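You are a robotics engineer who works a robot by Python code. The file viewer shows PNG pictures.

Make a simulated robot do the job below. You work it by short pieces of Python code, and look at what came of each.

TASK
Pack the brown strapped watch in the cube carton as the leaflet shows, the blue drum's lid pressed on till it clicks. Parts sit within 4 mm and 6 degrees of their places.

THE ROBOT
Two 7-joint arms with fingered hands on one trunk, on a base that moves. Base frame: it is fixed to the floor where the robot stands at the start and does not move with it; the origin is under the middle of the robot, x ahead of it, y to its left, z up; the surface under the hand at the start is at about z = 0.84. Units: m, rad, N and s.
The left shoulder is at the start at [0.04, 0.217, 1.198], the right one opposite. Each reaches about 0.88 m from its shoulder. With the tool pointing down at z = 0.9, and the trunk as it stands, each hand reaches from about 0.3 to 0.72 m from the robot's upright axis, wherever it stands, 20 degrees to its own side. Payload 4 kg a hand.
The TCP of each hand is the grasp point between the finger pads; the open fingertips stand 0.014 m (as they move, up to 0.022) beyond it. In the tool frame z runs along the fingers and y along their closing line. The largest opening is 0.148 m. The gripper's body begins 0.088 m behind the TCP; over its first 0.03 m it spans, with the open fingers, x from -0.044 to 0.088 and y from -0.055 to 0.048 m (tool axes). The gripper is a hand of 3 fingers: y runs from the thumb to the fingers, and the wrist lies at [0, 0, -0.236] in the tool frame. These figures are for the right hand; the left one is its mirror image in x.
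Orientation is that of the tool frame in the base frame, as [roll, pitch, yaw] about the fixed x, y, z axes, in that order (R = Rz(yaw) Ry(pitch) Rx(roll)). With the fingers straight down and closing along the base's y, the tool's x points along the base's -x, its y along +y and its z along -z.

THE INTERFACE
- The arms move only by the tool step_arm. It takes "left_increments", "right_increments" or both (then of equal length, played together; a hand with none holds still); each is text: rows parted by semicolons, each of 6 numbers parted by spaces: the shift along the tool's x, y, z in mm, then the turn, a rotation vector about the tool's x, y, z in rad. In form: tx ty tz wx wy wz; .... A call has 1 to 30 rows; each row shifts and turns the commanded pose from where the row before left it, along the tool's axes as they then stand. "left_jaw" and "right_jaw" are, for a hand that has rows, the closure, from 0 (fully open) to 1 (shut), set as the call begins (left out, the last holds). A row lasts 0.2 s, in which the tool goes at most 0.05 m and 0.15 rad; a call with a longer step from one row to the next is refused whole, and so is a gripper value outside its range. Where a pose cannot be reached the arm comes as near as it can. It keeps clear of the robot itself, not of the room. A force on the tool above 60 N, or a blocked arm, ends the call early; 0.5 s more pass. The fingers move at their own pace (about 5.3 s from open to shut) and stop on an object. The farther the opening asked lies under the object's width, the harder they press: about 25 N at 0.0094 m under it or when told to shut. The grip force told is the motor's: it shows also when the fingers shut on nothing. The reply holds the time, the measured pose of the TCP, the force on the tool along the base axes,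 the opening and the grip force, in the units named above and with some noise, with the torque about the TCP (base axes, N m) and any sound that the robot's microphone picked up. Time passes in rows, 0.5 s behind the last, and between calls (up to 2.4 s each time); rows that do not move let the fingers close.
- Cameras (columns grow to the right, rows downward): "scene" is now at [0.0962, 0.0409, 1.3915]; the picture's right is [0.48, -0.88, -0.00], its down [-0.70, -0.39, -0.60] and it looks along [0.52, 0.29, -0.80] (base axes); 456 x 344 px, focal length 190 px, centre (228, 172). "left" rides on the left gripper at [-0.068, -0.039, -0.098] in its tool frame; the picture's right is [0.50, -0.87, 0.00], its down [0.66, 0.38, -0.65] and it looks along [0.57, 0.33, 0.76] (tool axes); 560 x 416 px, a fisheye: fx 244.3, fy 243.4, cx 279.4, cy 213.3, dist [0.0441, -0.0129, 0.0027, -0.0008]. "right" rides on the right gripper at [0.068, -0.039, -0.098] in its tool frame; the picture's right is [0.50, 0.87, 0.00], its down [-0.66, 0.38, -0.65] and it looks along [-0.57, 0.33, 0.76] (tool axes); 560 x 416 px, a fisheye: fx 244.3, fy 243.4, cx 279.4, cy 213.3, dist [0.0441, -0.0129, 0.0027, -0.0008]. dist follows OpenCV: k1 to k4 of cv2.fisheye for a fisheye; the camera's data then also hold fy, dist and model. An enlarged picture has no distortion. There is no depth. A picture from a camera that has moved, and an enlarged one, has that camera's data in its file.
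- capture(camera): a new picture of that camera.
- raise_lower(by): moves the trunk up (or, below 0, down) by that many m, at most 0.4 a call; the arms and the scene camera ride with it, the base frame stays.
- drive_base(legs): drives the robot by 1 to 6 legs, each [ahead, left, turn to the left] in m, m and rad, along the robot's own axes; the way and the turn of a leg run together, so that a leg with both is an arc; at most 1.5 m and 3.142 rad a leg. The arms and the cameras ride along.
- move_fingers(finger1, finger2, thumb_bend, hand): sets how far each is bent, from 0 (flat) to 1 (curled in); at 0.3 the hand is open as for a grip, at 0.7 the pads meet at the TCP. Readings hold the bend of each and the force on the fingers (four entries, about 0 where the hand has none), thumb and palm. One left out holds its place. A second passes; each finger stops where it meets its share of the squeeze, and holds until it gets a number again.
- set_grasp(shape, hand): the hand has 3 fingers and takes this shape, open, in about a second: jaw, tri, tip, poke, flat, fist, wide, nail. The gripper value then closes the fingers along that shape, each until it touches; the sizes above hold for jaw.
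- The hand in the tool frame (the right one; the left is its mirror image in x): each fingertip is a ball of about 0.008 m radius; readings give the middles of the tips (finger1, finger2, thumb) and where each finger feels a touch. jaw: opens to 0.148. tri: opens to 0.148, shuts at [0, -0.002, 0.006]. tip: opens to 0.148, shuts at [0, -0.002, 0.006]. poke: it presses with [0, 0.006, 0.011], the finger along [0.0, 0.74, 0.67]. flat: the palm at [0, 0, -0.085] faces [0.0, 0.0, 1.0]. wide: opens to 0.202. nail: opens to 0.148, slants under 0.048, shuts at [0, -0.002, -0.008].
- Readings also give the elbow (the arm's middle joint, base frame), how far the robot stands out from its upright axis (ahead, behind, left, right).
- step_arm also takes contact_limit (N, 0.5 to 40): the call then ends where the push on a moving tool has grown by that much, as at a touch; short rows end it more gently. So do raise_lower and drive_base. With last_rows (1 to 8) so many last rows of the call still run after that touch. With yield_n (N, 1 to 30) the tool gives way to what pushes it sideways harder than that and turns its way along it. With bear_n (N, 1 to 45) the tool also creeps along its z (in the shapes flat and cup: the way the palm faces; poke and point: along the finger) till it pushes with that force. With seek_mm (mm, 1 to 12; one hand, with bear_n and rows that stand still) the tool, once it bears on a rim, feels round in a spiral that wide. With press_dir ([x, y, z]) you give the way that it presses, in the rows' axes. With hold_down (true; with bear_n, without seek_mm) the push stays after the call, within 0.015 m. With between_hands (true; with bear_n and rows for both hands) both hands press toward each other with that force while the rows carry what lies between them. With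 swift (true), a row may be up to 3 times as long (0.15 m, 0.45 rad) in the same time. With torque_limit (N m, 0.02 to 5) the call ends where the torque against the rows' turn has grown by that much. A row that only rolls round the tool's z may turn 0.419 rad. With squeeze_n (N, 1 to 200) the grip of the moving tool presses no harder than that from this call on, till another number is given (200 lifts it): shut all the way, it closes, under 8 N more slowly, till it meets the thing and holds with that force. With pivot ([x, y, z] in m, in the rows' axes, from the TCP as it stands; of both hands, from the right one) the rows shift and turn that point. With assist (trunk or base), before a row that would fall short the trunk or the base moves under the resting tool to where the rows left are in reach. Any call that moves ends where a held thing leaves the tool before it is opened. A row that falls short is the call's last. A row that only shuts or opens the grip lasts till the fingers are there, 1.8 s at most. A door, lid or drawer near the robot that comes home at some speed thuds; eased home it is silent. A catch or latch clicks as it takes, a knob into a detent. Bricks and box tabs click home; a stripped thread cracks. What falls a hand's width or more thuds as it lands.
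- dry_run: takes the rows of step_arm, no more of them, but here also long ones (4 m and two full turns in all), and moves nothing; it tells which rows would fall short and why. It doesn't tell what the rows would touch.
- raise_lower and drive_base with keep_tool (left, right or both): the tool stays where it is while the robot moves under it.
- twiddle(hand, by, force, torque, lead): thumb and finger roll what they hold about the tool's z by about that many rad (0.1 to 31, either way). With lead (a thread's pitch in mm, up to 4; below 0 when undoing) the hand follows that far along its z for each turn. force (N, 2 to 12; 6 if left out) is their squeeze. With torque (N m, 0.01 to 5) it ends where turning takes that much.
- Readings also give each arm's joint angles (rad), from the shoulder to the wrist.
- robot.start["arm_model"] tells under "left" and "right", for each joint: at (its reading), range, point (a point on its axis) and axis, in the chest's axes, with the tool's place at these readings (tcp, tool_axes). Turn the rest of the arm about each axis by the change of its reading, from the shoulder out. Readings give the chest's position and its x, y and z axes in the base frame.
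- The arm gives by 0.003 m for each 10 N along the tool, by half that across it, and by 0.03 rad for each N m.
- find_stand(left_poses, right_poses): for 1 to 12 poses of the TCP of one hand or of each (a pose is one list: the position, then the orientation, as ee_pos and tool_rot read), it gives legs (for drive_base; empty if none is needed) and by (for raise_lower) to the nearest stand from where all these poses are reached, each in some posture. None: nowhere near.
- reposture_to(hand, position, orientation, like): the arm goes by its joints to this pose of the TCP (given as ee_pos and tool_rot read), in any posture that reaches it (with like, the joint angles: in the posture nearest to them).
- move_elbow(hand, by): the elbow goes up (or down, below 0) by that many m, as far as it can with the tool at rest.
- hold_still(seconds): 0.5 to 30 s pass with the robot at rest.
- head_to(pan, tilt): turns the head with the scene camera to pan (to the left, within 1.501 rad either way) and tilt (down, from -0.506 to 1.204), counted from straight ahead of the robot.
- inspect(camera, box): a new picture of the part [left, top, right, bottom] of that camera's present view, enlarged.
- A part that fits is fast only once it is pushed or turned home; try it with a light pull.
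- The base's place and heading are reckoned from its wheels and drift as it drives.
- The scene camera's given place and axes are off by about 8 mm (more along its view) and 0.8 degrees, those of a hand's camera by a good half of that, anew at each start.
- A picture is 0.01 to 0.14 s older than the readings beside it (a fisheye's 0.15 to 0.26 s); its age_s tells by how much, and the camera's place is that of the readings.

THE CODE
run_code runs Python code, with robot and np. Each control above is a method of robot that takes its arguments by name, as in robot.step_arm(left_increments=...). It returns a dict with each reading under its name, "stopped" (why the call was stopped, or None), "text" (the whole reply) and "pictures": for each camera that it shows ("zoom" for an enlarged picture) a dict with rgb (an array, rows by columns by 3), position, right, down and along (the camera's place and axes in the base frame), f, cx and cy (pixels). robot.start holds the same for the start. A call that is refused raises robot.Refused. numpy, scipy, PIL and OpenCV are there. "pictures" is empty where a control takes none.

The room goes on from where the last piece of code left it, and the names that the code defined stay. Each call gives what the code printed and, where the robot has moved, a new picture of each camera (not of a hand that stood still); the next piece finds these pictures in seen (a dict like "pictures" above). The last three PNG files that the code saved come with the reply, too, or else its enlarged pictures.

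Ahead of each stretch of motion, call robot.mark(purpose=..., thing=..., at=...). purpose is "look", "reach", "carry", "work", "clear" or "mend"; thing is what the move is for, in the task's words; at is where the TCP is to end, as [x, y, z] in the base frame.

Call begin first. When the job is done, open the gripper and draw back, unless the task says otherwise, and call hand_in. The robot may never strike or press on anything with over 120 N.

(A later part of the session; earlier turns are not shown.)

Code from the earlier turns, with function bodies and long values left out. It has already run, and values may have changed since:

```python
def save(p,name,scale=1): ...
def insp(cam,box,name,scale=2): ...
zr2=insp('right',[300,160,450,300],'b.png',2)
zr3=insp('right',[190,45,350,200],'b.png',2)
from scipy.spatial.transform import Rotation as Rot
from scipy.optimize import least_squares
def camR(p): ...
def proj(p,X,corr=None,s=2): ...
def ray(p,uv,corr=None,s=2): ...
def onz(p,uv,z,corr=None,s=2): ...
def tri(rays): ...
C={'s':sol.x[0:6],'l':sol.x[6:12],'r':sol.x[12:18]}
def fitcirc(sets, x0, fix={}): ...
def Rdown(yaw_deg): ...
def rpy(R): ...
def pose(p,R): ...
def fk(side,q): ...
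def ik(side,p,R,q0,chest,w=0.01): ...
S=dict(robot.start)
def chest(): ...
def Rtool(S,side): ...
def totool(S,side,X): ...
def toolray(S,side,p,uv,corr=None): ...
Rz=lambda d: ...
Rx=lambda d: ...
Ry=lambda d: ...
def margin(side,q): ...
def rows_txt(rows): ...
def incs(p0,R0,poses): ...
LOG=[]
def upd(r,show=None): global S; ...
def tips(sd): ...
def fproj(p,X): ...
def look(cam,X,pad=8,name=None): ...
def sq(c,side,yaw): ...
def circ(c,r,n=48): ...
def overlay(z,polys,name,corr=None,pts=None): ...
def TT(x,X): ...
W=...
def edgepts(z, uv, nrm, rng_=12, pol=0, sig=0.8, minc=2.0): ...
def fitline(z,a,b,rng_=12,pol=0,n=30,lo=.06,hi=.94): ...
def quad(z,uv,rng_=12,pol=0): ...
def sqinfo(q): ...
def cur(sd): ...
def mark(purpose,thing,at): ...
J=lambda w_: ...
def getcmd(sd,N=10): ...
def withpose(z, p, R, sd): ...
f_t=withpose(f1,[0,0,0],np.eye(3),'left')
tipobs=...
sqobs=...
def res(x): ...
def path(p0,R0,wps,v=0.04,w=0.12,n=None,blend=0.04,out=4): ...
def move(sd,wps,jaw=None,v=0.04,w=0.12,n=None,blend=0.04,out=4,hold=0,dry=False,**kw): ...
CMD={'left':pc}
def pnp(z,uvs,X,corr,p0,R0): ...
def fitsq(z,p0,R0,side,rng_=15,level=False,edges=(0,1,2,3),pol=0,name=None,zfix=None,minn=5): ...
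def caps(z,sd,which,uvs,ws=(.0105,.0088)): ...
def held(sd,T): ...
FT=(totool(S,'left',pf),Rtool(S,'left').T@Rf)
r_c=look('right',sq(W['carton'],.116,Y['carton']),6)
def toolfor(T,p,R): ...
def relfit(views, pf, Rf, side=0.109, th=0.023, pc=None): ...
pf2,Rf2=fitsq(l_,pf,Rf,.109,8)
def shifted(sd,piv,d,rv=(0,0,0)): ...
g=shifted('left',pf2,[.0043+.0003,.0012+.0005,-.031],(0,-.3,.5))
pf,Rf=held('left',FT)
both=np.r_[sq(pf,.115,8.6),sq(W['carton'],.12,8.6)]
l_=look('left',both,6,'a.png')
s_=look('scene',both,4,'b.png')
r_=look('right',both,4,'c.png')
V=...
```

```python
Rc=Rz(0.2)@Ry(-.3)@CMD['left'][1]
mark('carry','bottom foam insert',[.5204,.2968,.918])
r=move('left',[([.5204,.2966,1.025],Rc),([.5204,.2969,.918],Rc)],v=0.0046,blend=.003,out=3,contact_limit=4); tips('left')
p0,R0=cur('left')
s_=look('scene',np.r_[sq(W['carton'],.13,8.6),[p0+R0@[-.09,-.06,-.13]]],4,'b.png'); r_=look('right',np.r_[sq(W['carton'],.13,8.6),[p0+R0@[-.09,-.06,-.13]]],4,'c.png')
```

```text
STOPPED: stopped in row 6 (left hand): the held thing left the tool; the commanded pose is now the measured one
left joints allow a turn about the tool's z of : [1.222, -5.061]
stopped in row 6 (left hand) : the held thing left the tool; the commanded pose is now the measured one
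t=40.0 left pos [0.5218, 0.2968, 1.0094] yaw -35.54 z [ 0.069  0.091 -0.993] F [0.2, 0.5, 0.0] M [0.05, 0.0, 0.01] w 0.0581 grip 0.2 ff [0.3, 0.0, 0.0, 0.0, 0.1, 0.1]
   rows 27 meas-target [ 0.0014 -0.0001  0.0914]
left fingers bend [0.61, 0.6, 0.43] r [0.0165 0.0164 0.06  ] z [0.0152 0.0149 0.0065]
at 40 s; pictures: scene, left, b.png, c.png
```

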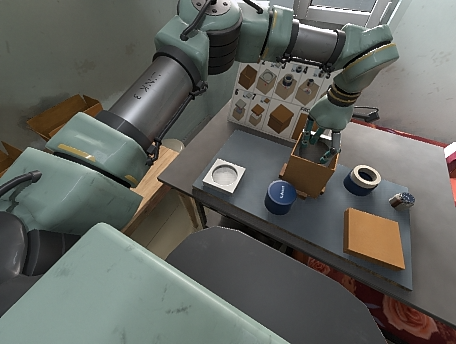

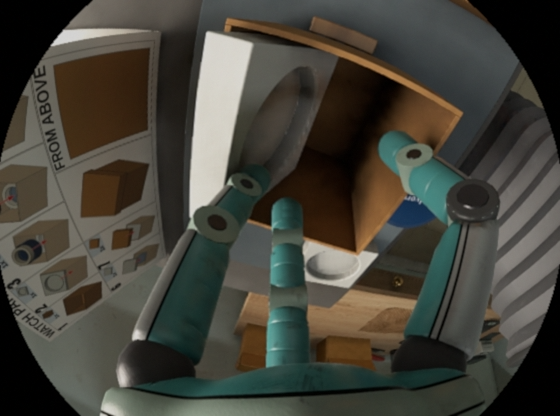

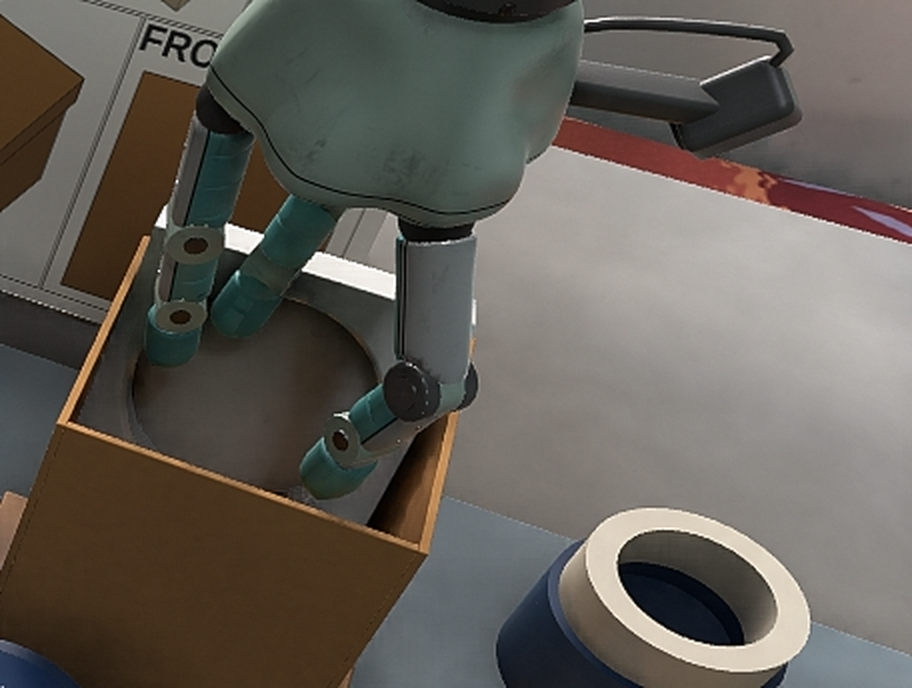

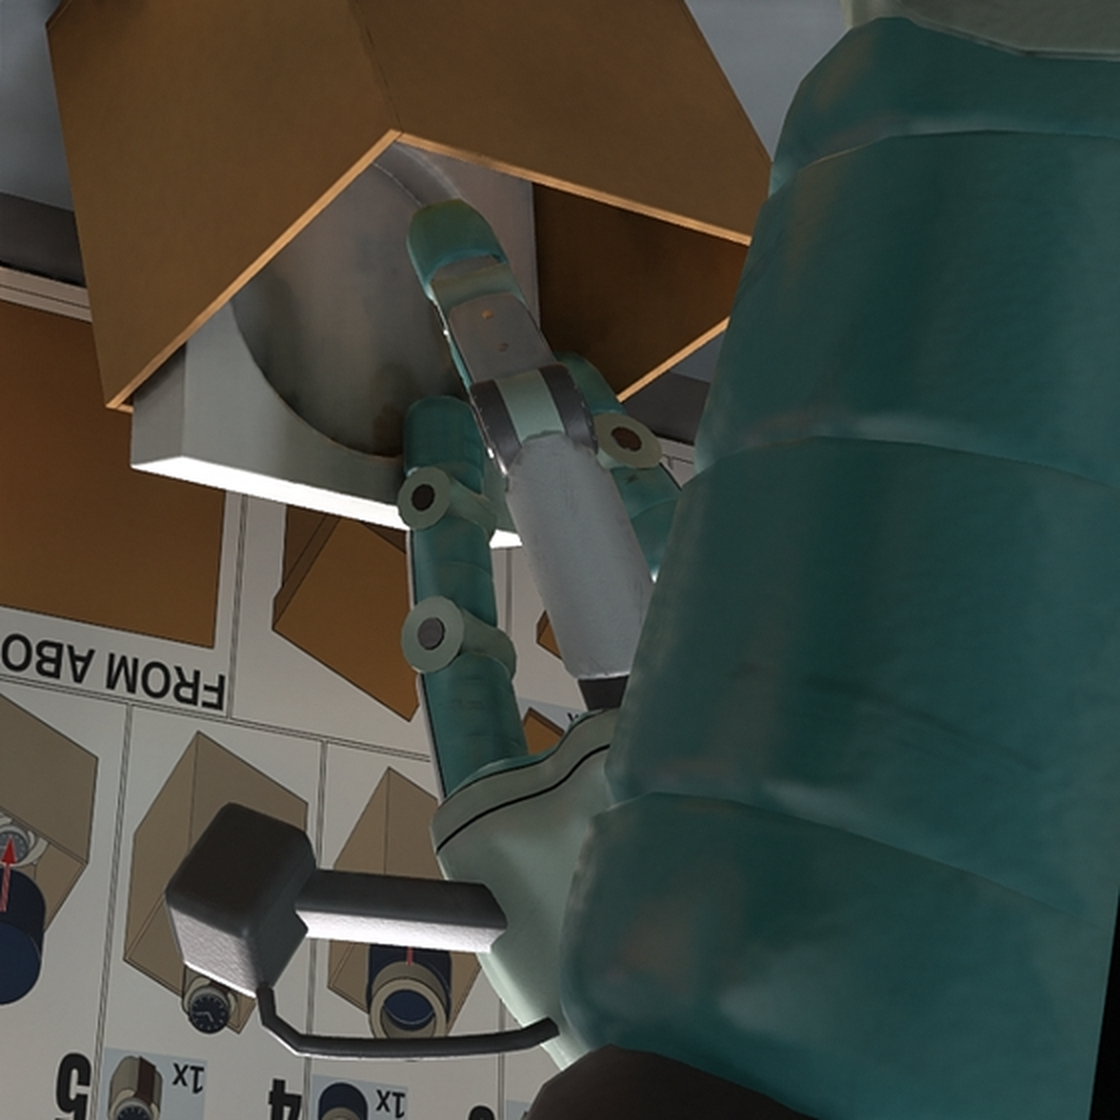

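```python
print(S['left_fingertips'],LOG[-1][:300])
both=np.r_[sq(W['carton']+[0,0,.03],.115,8.6),sq(W['carton'],.12,8.6)]
l_=insp('left',[170,10,470,280],'a.png'); l_['cam']='l'; s_=look('scene',both,4,'b.png'); r_=look('right',both,4,'c.png')
```

```text
[[-0.0114, 0.0119, 0.0152], [0.015, 0.0067, 0.0149], [-0.0005, -0.06, 0.0065]] clock: 40.0
left_ee_pos: [0.5218, 0.2968, 1.0094]
left_tool_rot: [3.027, 0.003, 2.521]
left_contact_force: [0.2, 0.5, 0.0]
left_moment: [0.05, 0.0, 0.01]
left_width: 0.0581
left_grip_force: 0.2
left_shape: fingers
left_bend: [0.61, 0.6, 0.43]
left_finger forces: [0.3, 0.0, 0.0, 0.0, 0.1, 0.1]
left_f
at 40 s; pictures: a.png, b.png, c.png
```

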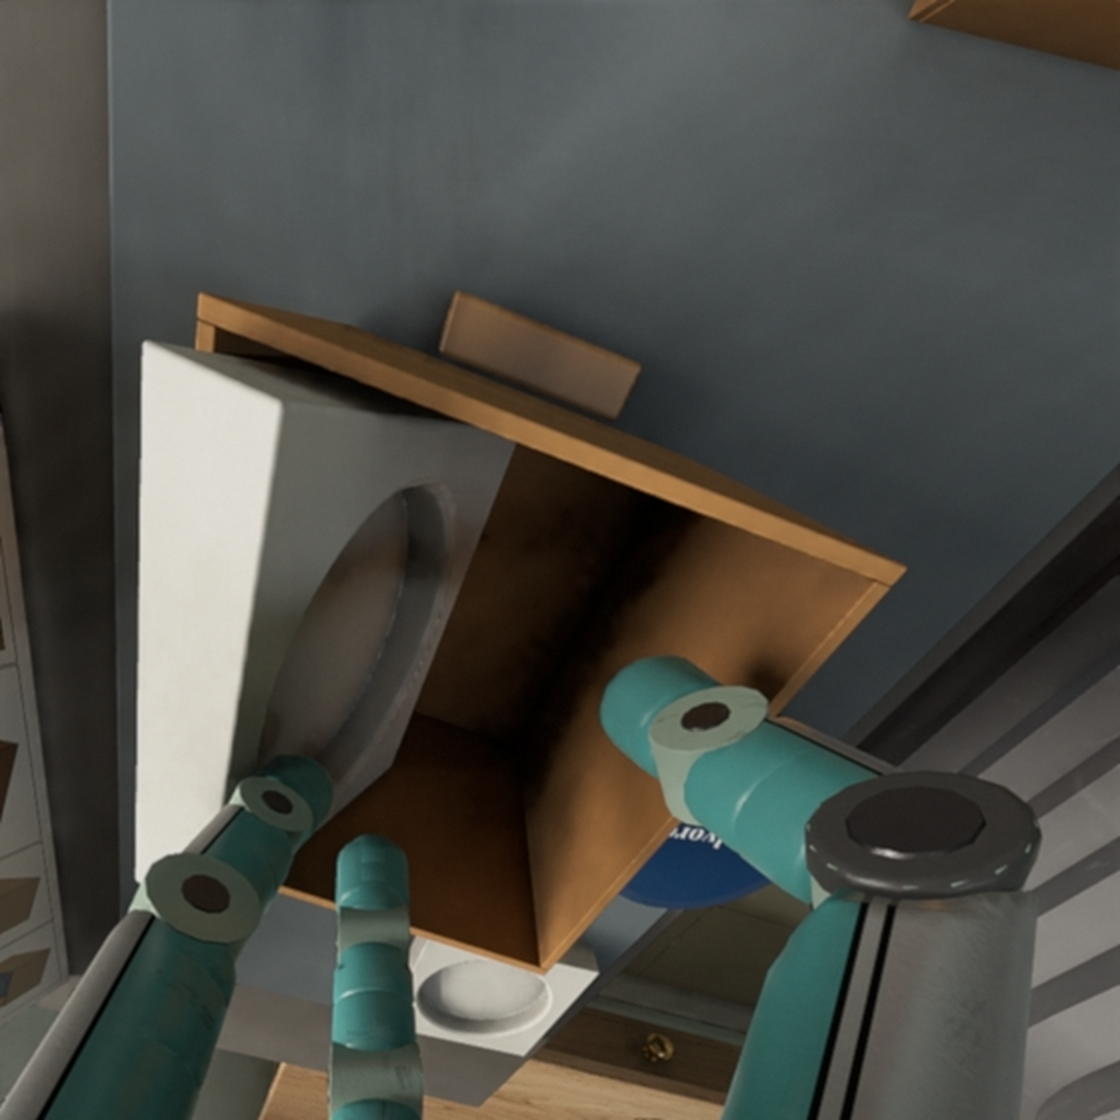

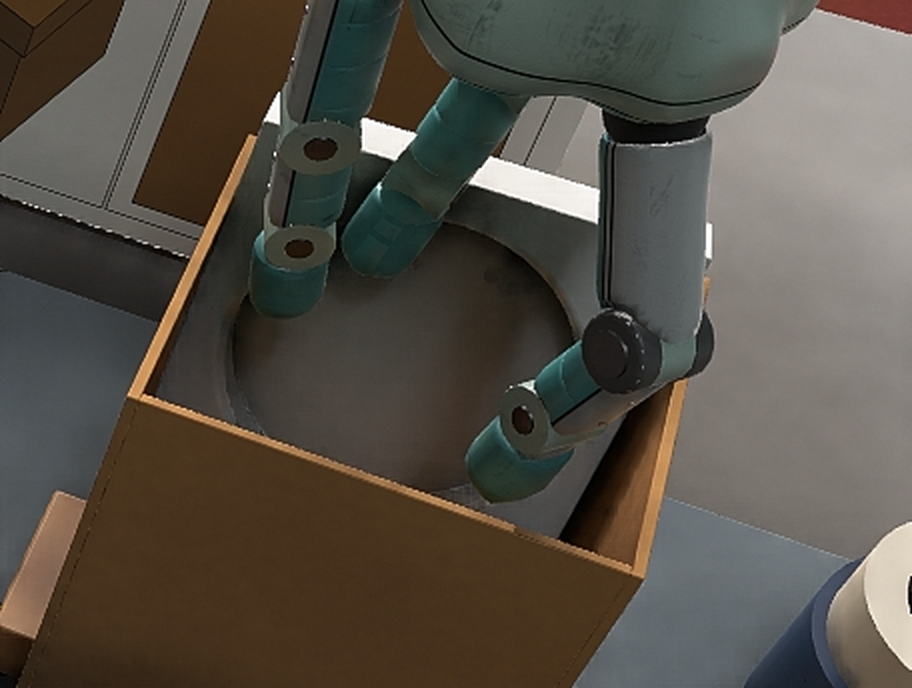

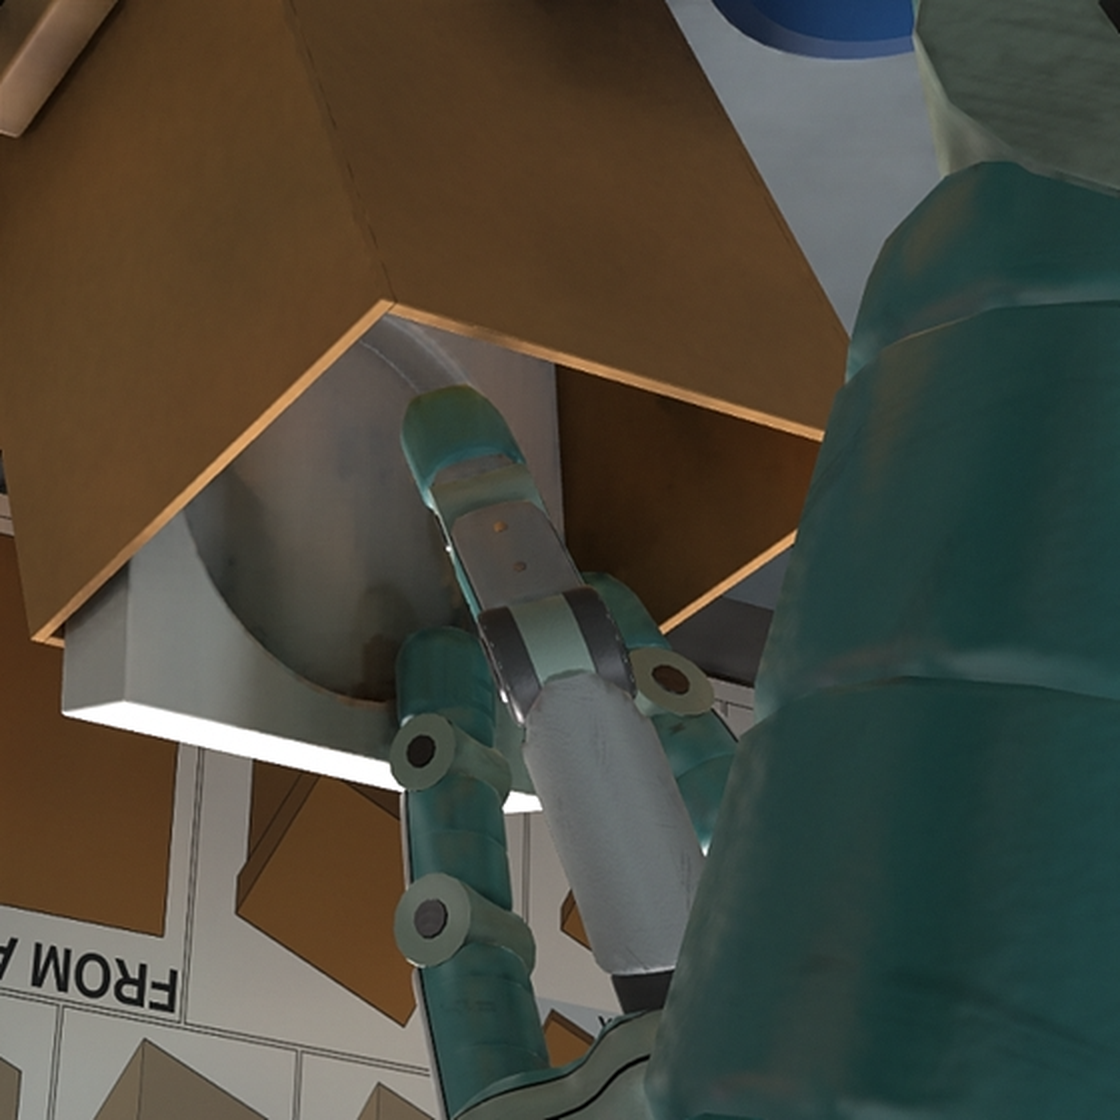

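```python
V=[(l_,{'oFR':(199,292),'oNR':(908,568),'iFR':(215,325),'iNR':(878,581),'oNL':(544,975),'tFR':(282,400),'uFR':(143,340),'tNL':(390,768)}),
(s_,{'oNL':(127,399),'oNR':(644,579),'oFL':(248,134),'tFL':(264,120),'uFR':(713,226),'tFR':(711,262)}),
(r_,{'oNR':(383,298),'oFR':(30,640),'tFR':(126,701),'uFR':(62,713)})]
p1,R1,x=relfit(V,W['carton']+[.02,0,-.02],Rz(8.6)@Ry(-60),side=.1071)
RC=Rz(8.6)
print('foam top corners in carton frame\n',(sq([0,0,0],.107,0)@R1.T+p1-W['carton'])@RC); print((sq([0,0,-.023],.107,0)@R1.T+p1-W['carton'])@RC)
# carton in left-hand frame
pcl,Rcl,e=pnp(l_,[(544,975),(908,568),(199,292),(878,581),(215,325)],np.r_[sq([0,0,0],.1165,0)[:3],sq([0,0,0],.1107,0)[1:3]],C['l'],W['carton'],RC); print(pcl,Rot.from_matrix(Rcl).as_euler('xyz',degrees=True),e)
pcl,Rcl=fitsq(l_,pcl,RC,.1165,6,level=True,pol=-1,edges=(0,1,3))
p0,R0=cur('left'); print((np.array(S['left_fingertips'])@R0.T+p0-pcl)@RC)
```

```text
thing-carton [ 0.0187  0.0043 -0.0305] sd [0.0003 0.0002 0.0003] rpy [ -0.76 -68.73  10.31] size [0.1088 0.0227 0.111 ] rms 2.79 max 8.7
foam top corners in carton frame
 [[-0.0013  0.0543 -0.0806]
 [ 0.0006 -0.0526 -0.0801]
 [ 0.0394 -0.0515  0.0196]
 [ 0.0375  0.0555  0.0191]]
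[[ 0.0202  0.0547 -0.0889]
 [ 0.0221 -0.0523 -0.0884]
 [ 0.0609 -0.0511  0.0113]
 [ 0.059   0.0558  0.0108]]
[0.5175 0.2799 0.9938] [-0.1494  3.0417  8.5922] 1.3304232898806276
sq [0.5156 0.2798 0.9912] rpy [0.   0.   8.49] rms 1.91 [(0, 16), (1, 40), (3, 7)]
[[ 0.0263  0.0177  0.0045]
 [ 0.0038  0.0323  0.0041]
 [-0.032  -0.0267  0.0049]]
at 40 s; pictures: none, as the robot has not moved
```

```python
CMD['left']=cur('left'); pS,RS=cur('left')
arc=lambda X,Z: (pS+RC@np.array([X+29,0,Z-4.5])/1000,RS)
mark('mend','bottom foam insert',arc(6,19)[0])
r=move('left',[arc(-26,4.5),arc(-23,9),arc(-17.5,13.8)],v=0.002,blend=.002,out=1,contact_limit=8); tips('left'); print(S['left_fingertips'])
print((cur('left')[0]-pS)@RC*1000+[-29,0,4.5])
l_=insp('left',[170,10,470,280],'a.png'); l_['cam']='l'; r_=look('right',both,4,'c.png')
```

```text
left joints allow a turn about the tool's z of : [1.222, -5.236]
t=42.3 left pos [0.5323, 0.2975, 1.0176] yaw -35.54 z [ 0.069  0.091 -0.993] F [-0.4, 0.8, 0.7] M [-0.01, 0.01, 0.01] w 0.0581 grip 0.3 ff [0.3, 0.0, 0.0, 0.0, 0.0, 0.0]
   rows 10 meas-target [-0.0009 -0.001  -0.0011]
left fingers bend [0.61, 0.6, 0.43] r [0.0165 0.0164 0.06  ] z [0.0152 0.0149 0.0065]
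[[-0.0114, 0.0119, 0.0152], [0.015, 0.0067, 0.0149], [-0.0005, -0.06, 0.0065]]
[-18.5134  -0.878   12.7   ]
at 42 s; pictures: scene, left, a.png, c.png
```

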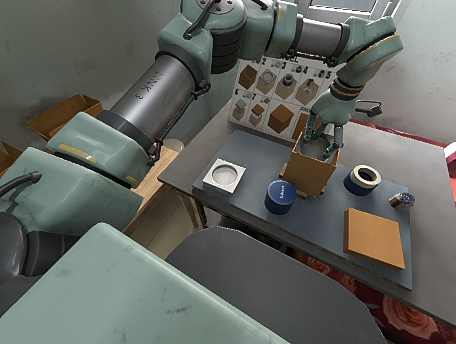

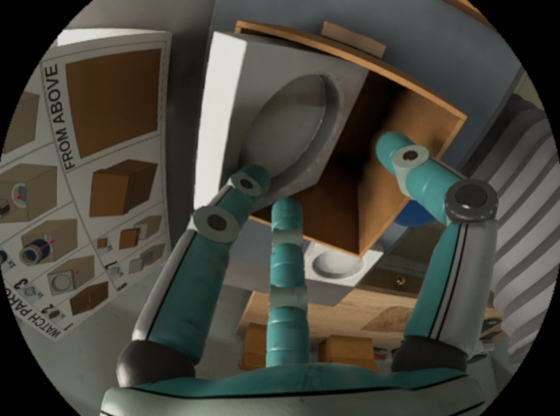

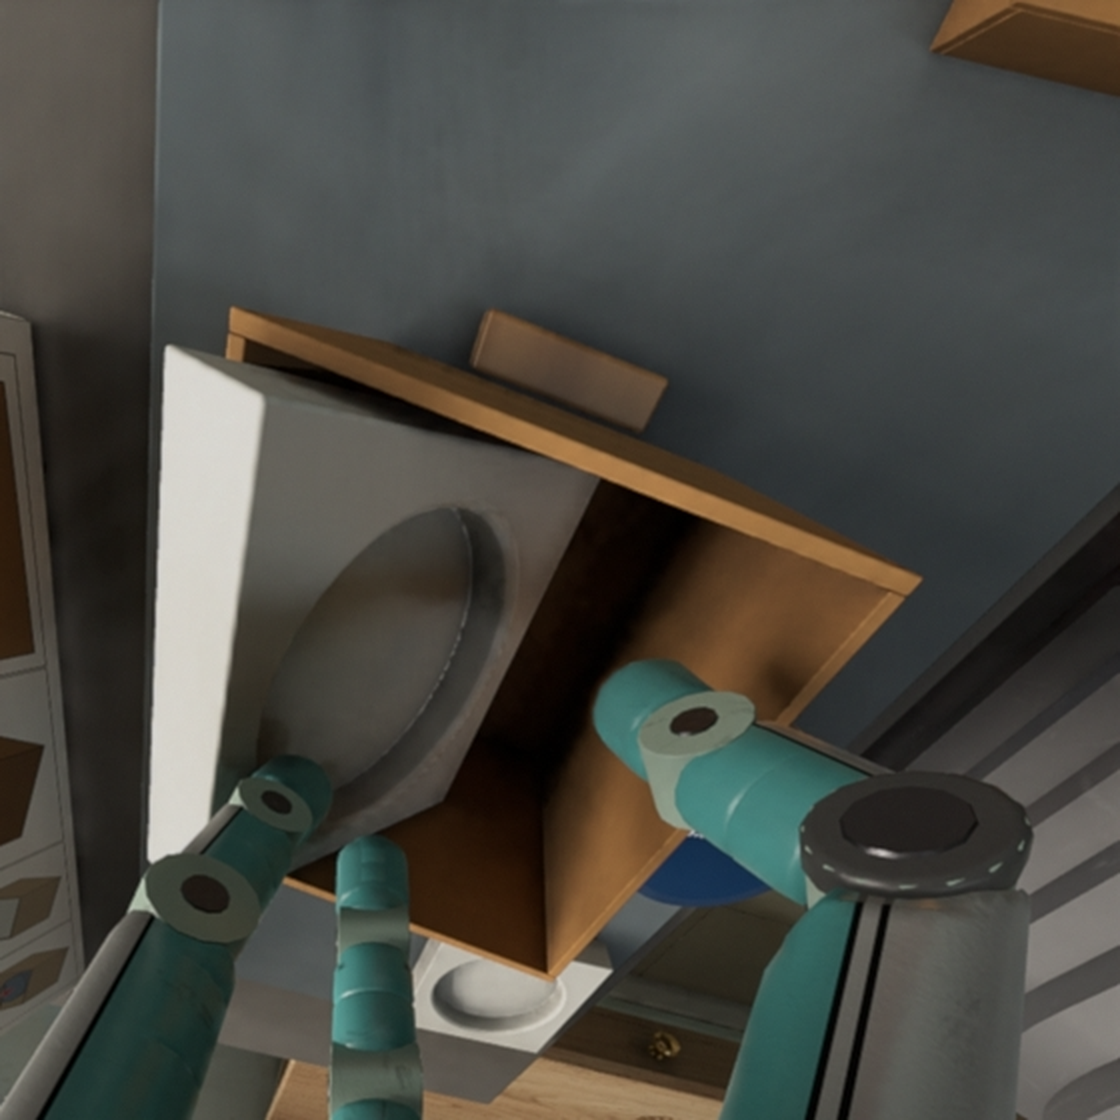

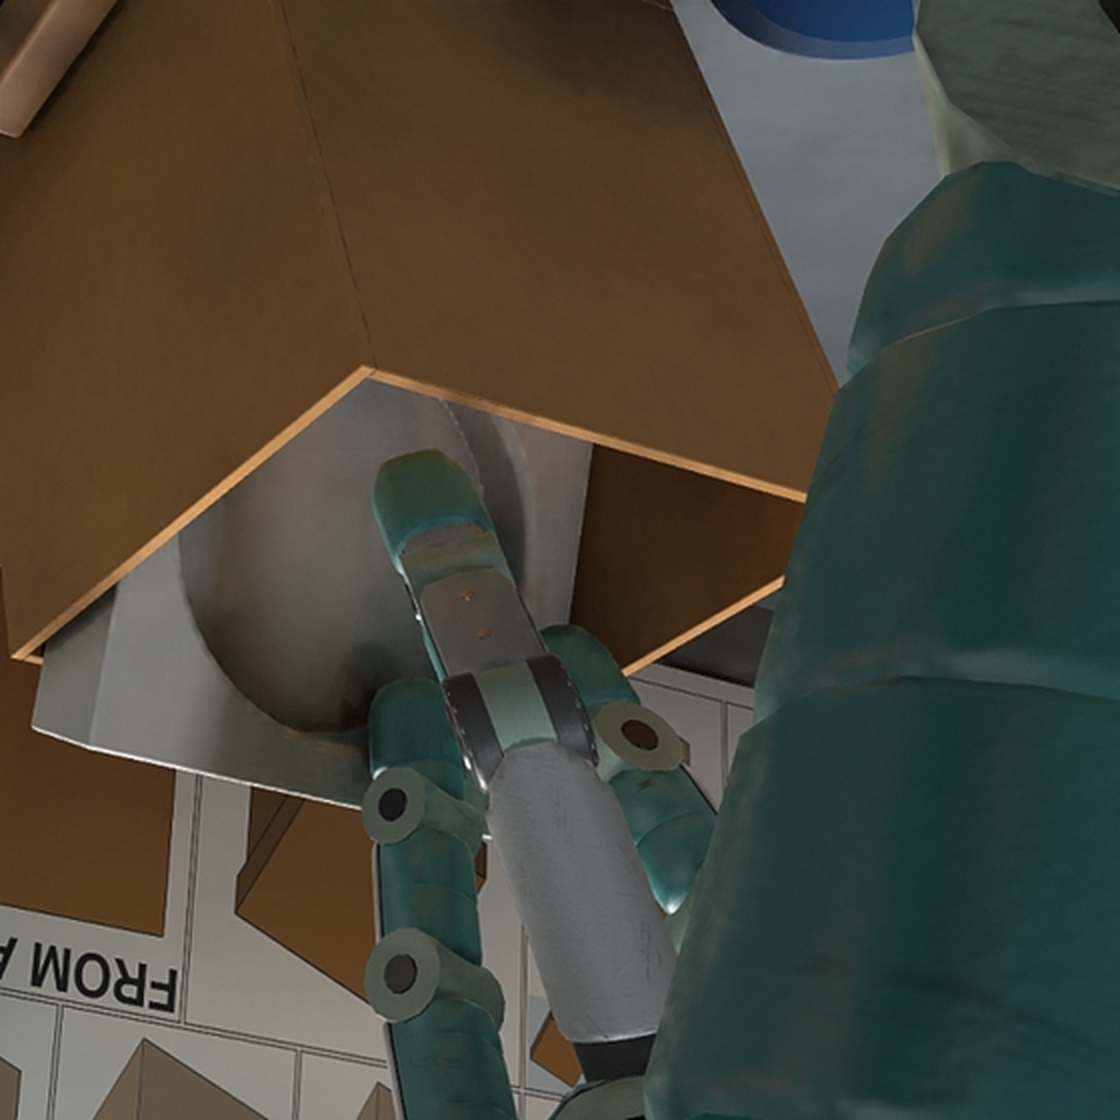

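```python
full=np.r_[both,sq(W['carton']-[0,0,.135],.14,8.6)]
r2=look('right',full,4,'a.png'); s2=look('scene',full,4,'b.png')
pcl2,Rcl2,e=pnp(l_,[(553,980),(923,579),(231,307),(893,592),(246,339)],np.r_[sq([0,0,0],.1165,0)[:3],sq([0,0,0],.1107,0)[1:3]],C['l'],W['carton'],RC); print(pcl2,Rot.from_matrix(Rcl2).as_euler('xyz',degrees=True),e)
FB=np.r_[sq([0,0,0],.107,0),sq([0,0,-.023],.107,0)]
pf,Rf,e=pnp(l_,[(443,800),(265,394),(166,345),(150,862)],FB[[0,2,6,7]],C['l'],p1,R1); print(pf,Rot.from_matrix(Rf).as_euler('xyz',degrees=True),e)
```

```text
[0.5261 0.2803 1.0014] [-0.0596  5.0335  8.5597] 1.531270938560624
[0.5382 0.2832 0.9786] [  0.762  -51.09     8.5825] 0.3101581243072644
at 42 s; pictures: a.png, b.png
```

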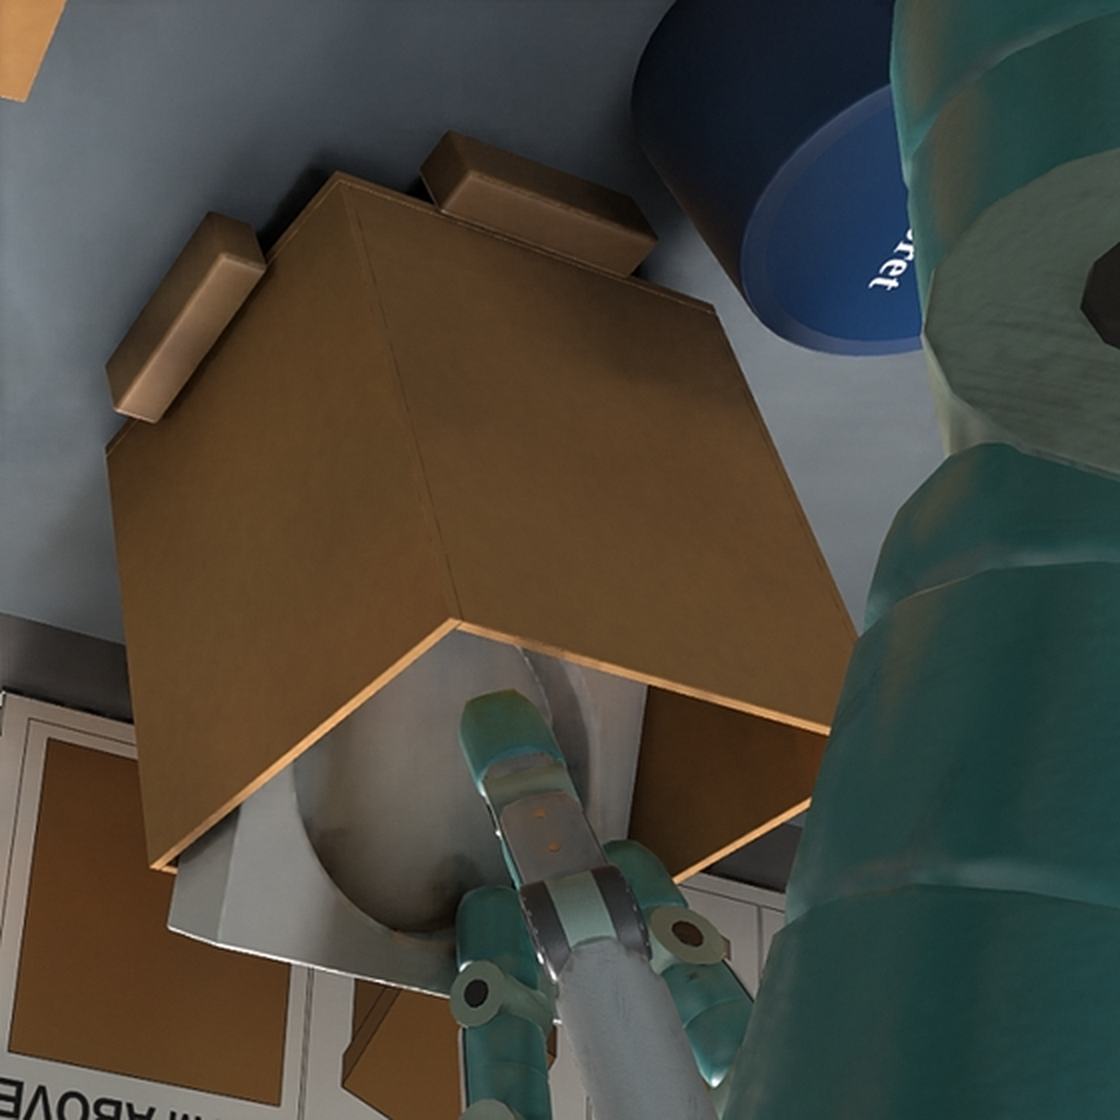

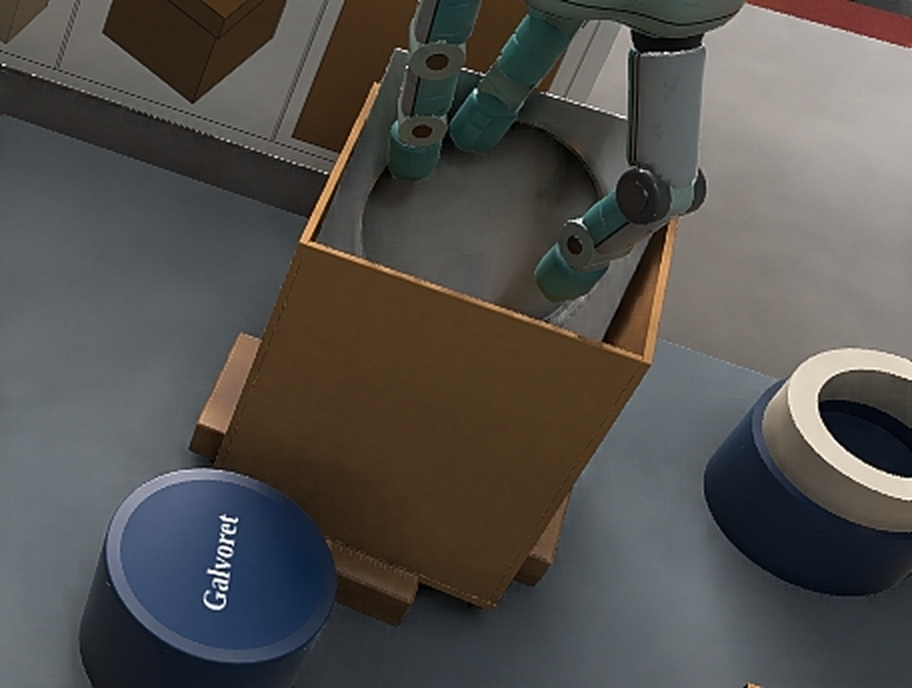

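```python
def mpnp(obs_,p0,R0):
    def f(x):
        R=Rot.from_rotvec(x[3:]).as_matrix()@R0
        return np.concatenate([proj(z,R@X+x[:3],C[z['cam']])-uv for z,X,uv in obs_])
    s=least_squares(f,np.r_[p0,0,0,0]); R=Rot.from_rotvec(s.x[3:]).as_matrix()@R0
    print('pose',s.x[:3],Rot.from_matrix(R).as_euler('xyz',degrees=True).round(2),'max %.1f'%np.abs(s.fun).max()); return s.x[:3],R
O=sq([0,0,0],.1165,0);Bm=sq([0,0,-.135],.1165,0)
print('before'); pb,Rb=mpnp([(r_c,O[1],(496,531)),(r_c,O[2],(167,894)),(r_c,O[3],(614,1002)),(r_c,Bm[1],(321,122)),(r_c,Bm[2],(80,468)),(r_c,Bm[0],(729,267))],W['carton'],RC)
print('now'); pn,Rn=mpnp([(r2,O[1],(453,617)),(r2,O[2],(148,867)),(r2,Bm[1],(336,171)),(r2,Bm[2],(105,450)),(r2,Bm[0],(713,305))],W['carton'],RC)
mpnp([(s2,O[0],(299,244)),(s2,O[1],(651,366)),(s2,O[3],(374,81)),(s2,Bm[1],(494,609))],W['carton'],RC)
print((np.r_[O,Bm]@Rn.T+pn-pb)@RC)
print(S['right_ee_pos'],S['right_joint angles'],S['left_elbow'],chest()[0]+fk('left',S['left_joint angles'])[2]@chest()[1].T)
```

```text
before
pose [0.5525 0.3447 0.9855] [ 4.01 -3.86  8.71] max 16.3
now
pose [0.5197 0.276  0.9989] [0.17 7.34 8.51] max 2.8
pose [0.5236 0.2785 0.998 ] [-0.3   6.95  8.97] max 1.3
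[[-0.1004 -0.0048  0.021 ]
 [-0.1006 -0.1213  0.0206]
 [ 0.0149 -0.1214  0.0058]
 [ 0.0152 -0.0049  0.0061]
 [-0.1176 -0.0043 -0.1129]
 [-0.1178 -0.1208 -0.1132]
 [-0.0023 -0.121  -0.1281]
 [-0.0021 -0.0045 -0.1278]]
[0.384, 0.0029, 1.1416] [1.976, 0.934, -1.454, 2.07, -1.983, 2.313, 2.077] [0.3193, 0.4812, 1.2904] [[-0.0152  0.3463  1.1987]
 [-0.0256  0.4156  1.1989]
 [ 0.0762  0.4429  1.2287]
 [ 0.3235  0.4793  1.2903]
 [ 0.3996  0.4247  1.2861]
 [ 0.5113  0.2754  1.2557]
 [ 0.5153  0.2804  1.2011]]
at 42 s; pictures: none, as the robot has not moved
```

```python
fa=insp('left',[380,90,520,330],'a.png',2); fb=insp('left',[40,90,200,330],'b.png',2)
print(caps(fa,'left','t',[(476,516),(412,328)]),caps(fb,'left','f',[(682,521),(735,330)]))
ga=insp('right',[60,100,170,250],'a.png',2); gb=insp('right',[385,100,495,250],'b.png',2); gc=insp('right',[220,265,330,385],'c.png',2)
```

```text
[[ 0.0636 -0.0496]
 [ 0.0763 -0.0172]] [[ 0.0666 -0.0534]
 [ 0.0782 -0.0222]]
at 42 s; pictures: a.png, b.png, c.png
```

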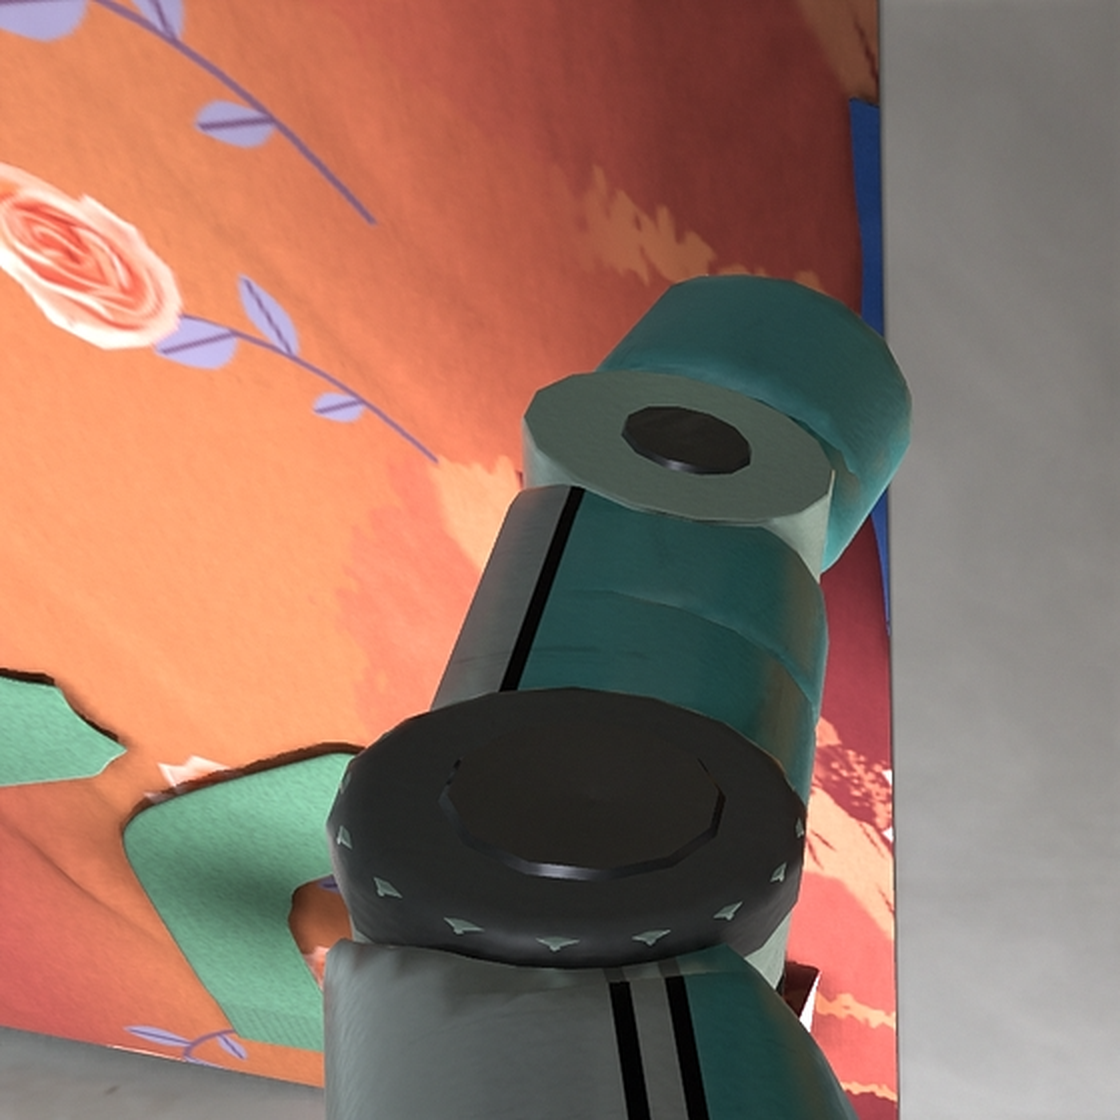

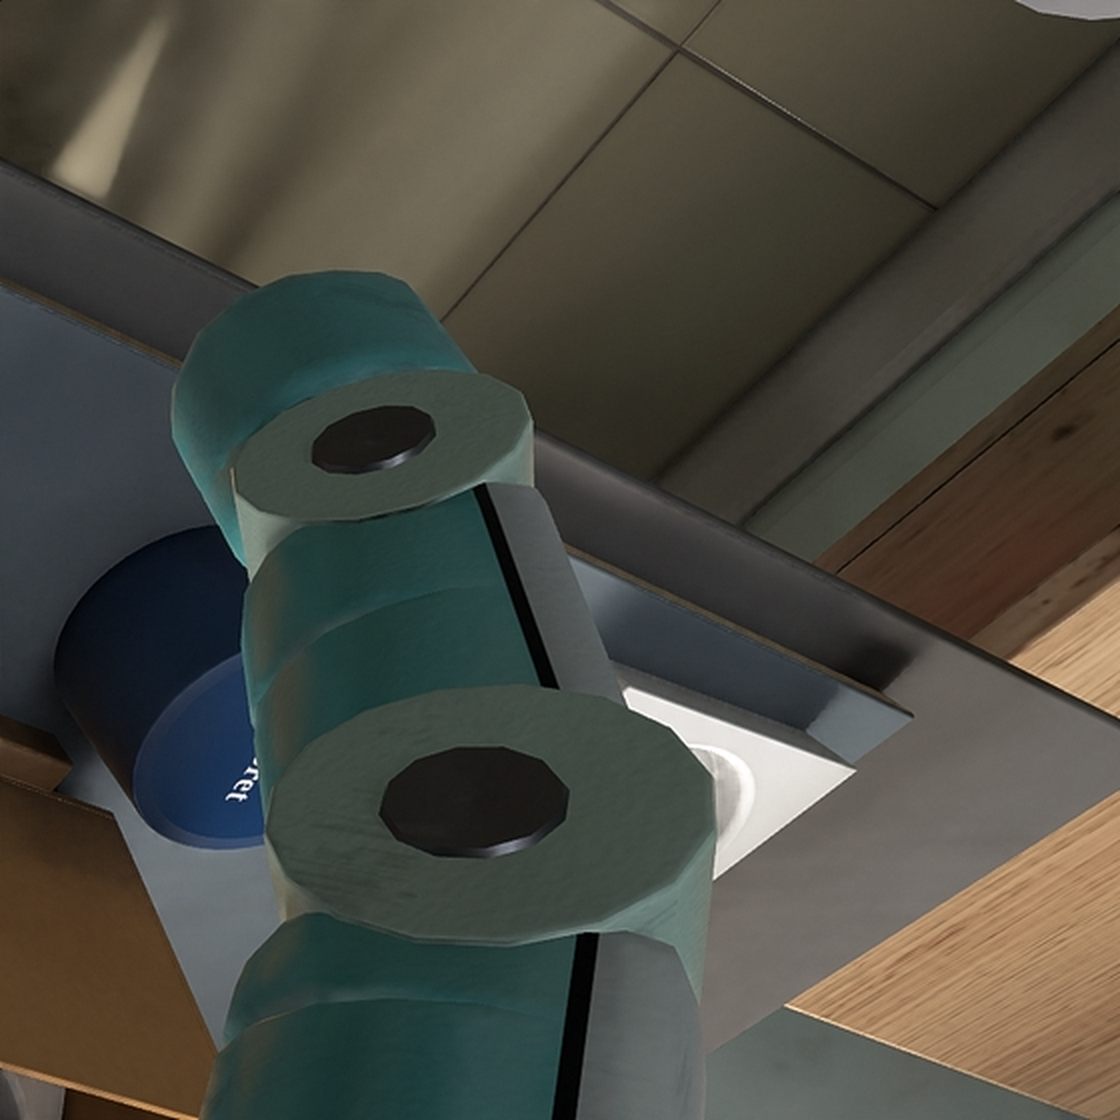

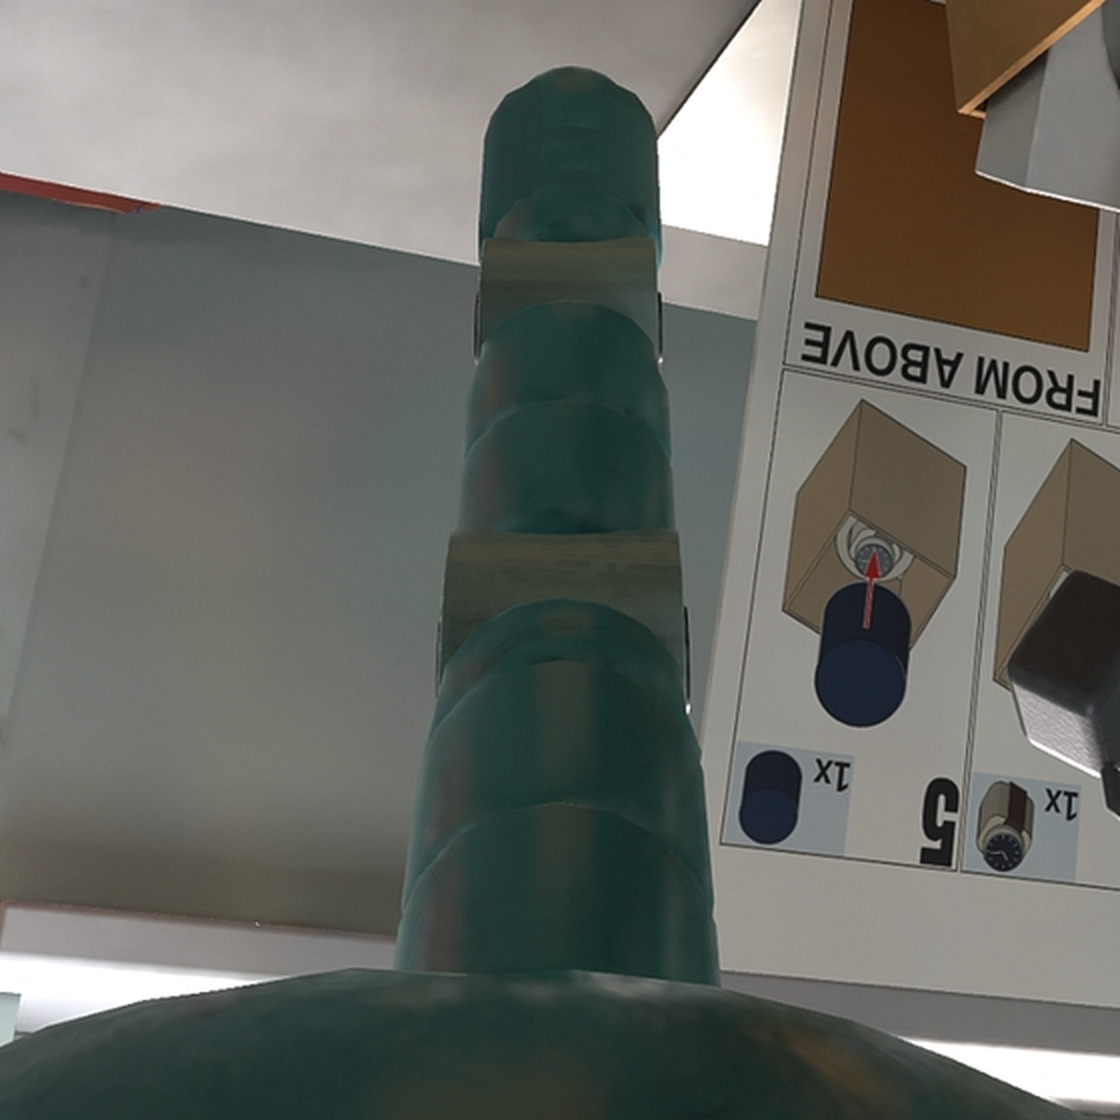

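```python
I3=np.eye(3)
fa_t,fb_t=[withpose(z,[0,0,0],I3,'left') for z in (fa,fb)]; ga_t,gb_t,gc_t=[withpose(z,[0,0,0],I3,'right') for z in (ga,gb,gc)]
def fpt(ang,r,z,w):
    a=np.radians(ang); return np.array([r*np.cos(a)-w*np.sin(a),r*np.sin(a)+w*np.cos(a),z])
def res(x):
    cl,cr=x[:6],x[6:12]; side,zz,rho=x[12:15]; ps={'A0':x[15:18],'A1':x[18:21],'B':x[21:24]}; r1,z1_,w1,w1t,r2,z2_,w2=x[24:31]; q1,q2,q3,q4=x[31:35]; o=[]
    def add(z,u,X,c_,sg):
        cc,d=ray(z,u,c_); o.extend(np.cross(d,X-cc)/sg)
    for k,z,cs in sqobs:
        for Xi,u in zip(sq([ps[k][0],ps[k][1],zz],side,ps[k][2]),cs):
            if u is not None: add(z,u,Xi,cl,.0006)
    sg=.0003
    add(fa_t,(476,516),fpt(-90,r1,z1_,-w1t),cl,sg);add(fa_t,(412,328),fpt(-90,r2,z2_,-w2),cl,sg);add(fb_t,(682,521),fpt(150,r1,z1_,w1),cl,sg);add(fb_t,(735,330),fpt(150,r2,z2_,w2),cl,sg)
    add(f_t,(816,518),fpt(-90,q1,q2,-w1t+.0004),cl,sg);add(f_t,(654,481),fpt(-90,q3,q4,-w2+.0006),cl,sg);add(f_t,(269,523),fpt(150,q1,q2,w1),cl,sg);add(f_t,(381,461),fpt(150,q3,q4,w2),cl,sg)
    add(ga_t,(584,796),fpt(-90,r1,z1_,w1t),cr,sg);add(ga_t,(687,438),fpt(-90,r2,z2_,w2),cr,sg);add(gb_t,(474,800),fpt(30,r1,z1_,-w1),cr,sg);add(gb_t,(373,438),fpt(30,r2,z2_,-w2),cr,sg)
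    add(gc_t,(437,660),fpt(150,r1,z1_,w1),cr,sg);add(gc_t,(691,660),fpt(150,r1,z1_,-w1),cr,sg);add(gc_t,(474,328),fpt(150,r2,z2_,w2),cr,sg);add(gc_t,(663,328),fpt(150,r2,z2_,-w2),cr,sg)
    o.append((np.hypot(r1-r2,z1_-z2_)-np.hypot(q1-q3,q2-q4))/.0003); o.append((np.hypot(.082-r2,.006-z2_)-np.hypot(.0261-q3,.0058-q4))/.0003)
    for z,T,uvs,c_ in [t+(cl,) for t in tipobs]+[(gc_t,[-.0711,.0413,.0061],[(572,66),(484,150),(658,150)],cr),(ga_t,[-.0003,-.082,.0058],[(911,410),(790,280)],cr),(gb_t,[.071,.0412,.006],[(171,410),(290,275)],cr)]:
        for u in uvs:
            cc,d=ray(z,u,c_); o.append((np.linalg.norm(np.cross(d,T-cc))-rho)/0.001)
    for Xi,u in zip(sq(x[35:38],.1247,x[38]),[(988,524),(462,367),(380,868),(808,968)]): add(zr3,u,Xi,cr,.0003)
    for Xi,u in zip(np.r_[sq(x[39:42],.1165,x[42])[1:],sq(x[39:42]-[0,0,.135],.1165,x[42])[:3]],[(431,535),(187,803),(516,884),(604,338),(302,232),(125,489)]): add(zr2,u,Xi,cr,.0004)
    o.append((side-.1075)/.0007)
    for c_ in (cl,cr): o.extend(c_[:3]/.004); o.extend(c_[3:]/.007)
    return np.array(o)
s=least_squares(res,np.r_[C['l'],C['r'],.108,.88,.008,.487,.484,15,.514,.537,13.7,.353,.492,11.4,.065,-.051,.0105,.0115,.077,-.02,.009,.053,-.045,.038,-.015,.43,.041,.886,15,.509,.268,.991,8.2])
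sd_=np.sqrt(np.diag(np.linalg.inv(s.jac.T@s.jac)))
print(s.x[:6],s.x[6:12],'\n',sd_[:12],'\n',s.x[12:24],'\n',s.x[24:35],'\n',s.x[35:],np.sqrt(np.mean(s.fun**2)),np.abs(s.fun).max())
Cold=dict(C); C['l']=s.x[:6].copy(); C['r']=s.x[6:12].copy(); calx=s.x.copy()
pcr,Rcr=fitsq(r_c,W['carton']+[.002,-.003,0],RC,.1165,25,pol=-1,level=True)
pn,Rn=mpnp([(r2,O[1],(453,617)),(r2,O[2],(148,867)),(r2,Bm[1],(336,171)),(r2,Bm[2],(105,450)),(r2,Bm[0],(713,305))],W['carton'],RC)
print((np.r_[O,Bm]@Rn.T+pn-pcr)@RC)
```

```text
[-0.0039  0.0024  0.0009  0.0105 -0.0024 -0.0031] [ 0.0008 -0.0006 -0.0012 -0.0014  0.0042  0.0021] 
 [0.0003 0.0005 0.0008 0.0022 0.0027 0.0018 0.0003 0.0005 0.0008 0.0018 0.0023 0.0015] 
 [ 0.1096  0.8779  0.0087  0.4872  0.4822 15.0168  0.5147  0.5351 13.6837  0.353   0.4911 11.3627] 
 [ 0.0662 -0.0489  0.0095  0.0102  0.0783 -0.0167  0.0086  0.0548 -0.0424  0.0395 -0.012 ] 
 [ 0.4327  0.0422  0.8888 14.9793  0.5125  0.2702  0.9933  8.2484] 1.474003764265593 6.059789684860611
sq [0.5059 0.272  0.9955] rpy [0.   0.   8.54] rms 0.42 [(0, 35), (1, 40), (2, 40), (3, 29)]
pose [0.5225 0.2768 1.0023] [0.46 7.04 8.47] max 2.8
[[-0.0405  0.0606  0.0144]
 [-0.0409 -0.0559  0.0135]
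 [ 0.0747 -0.0562 -0.0008]
 [ 0.0751  0.0603  0.0001]
 [-0.057   0.0617 -0.1196]
 [-0.0574 -0.0548 -0.1205]
 [ 0.0582 -0.055  -0.1348]
 [ 0.0586  0.0615 -0.1339]]
at 42 s; pictures: none, as the robot has not moved
```

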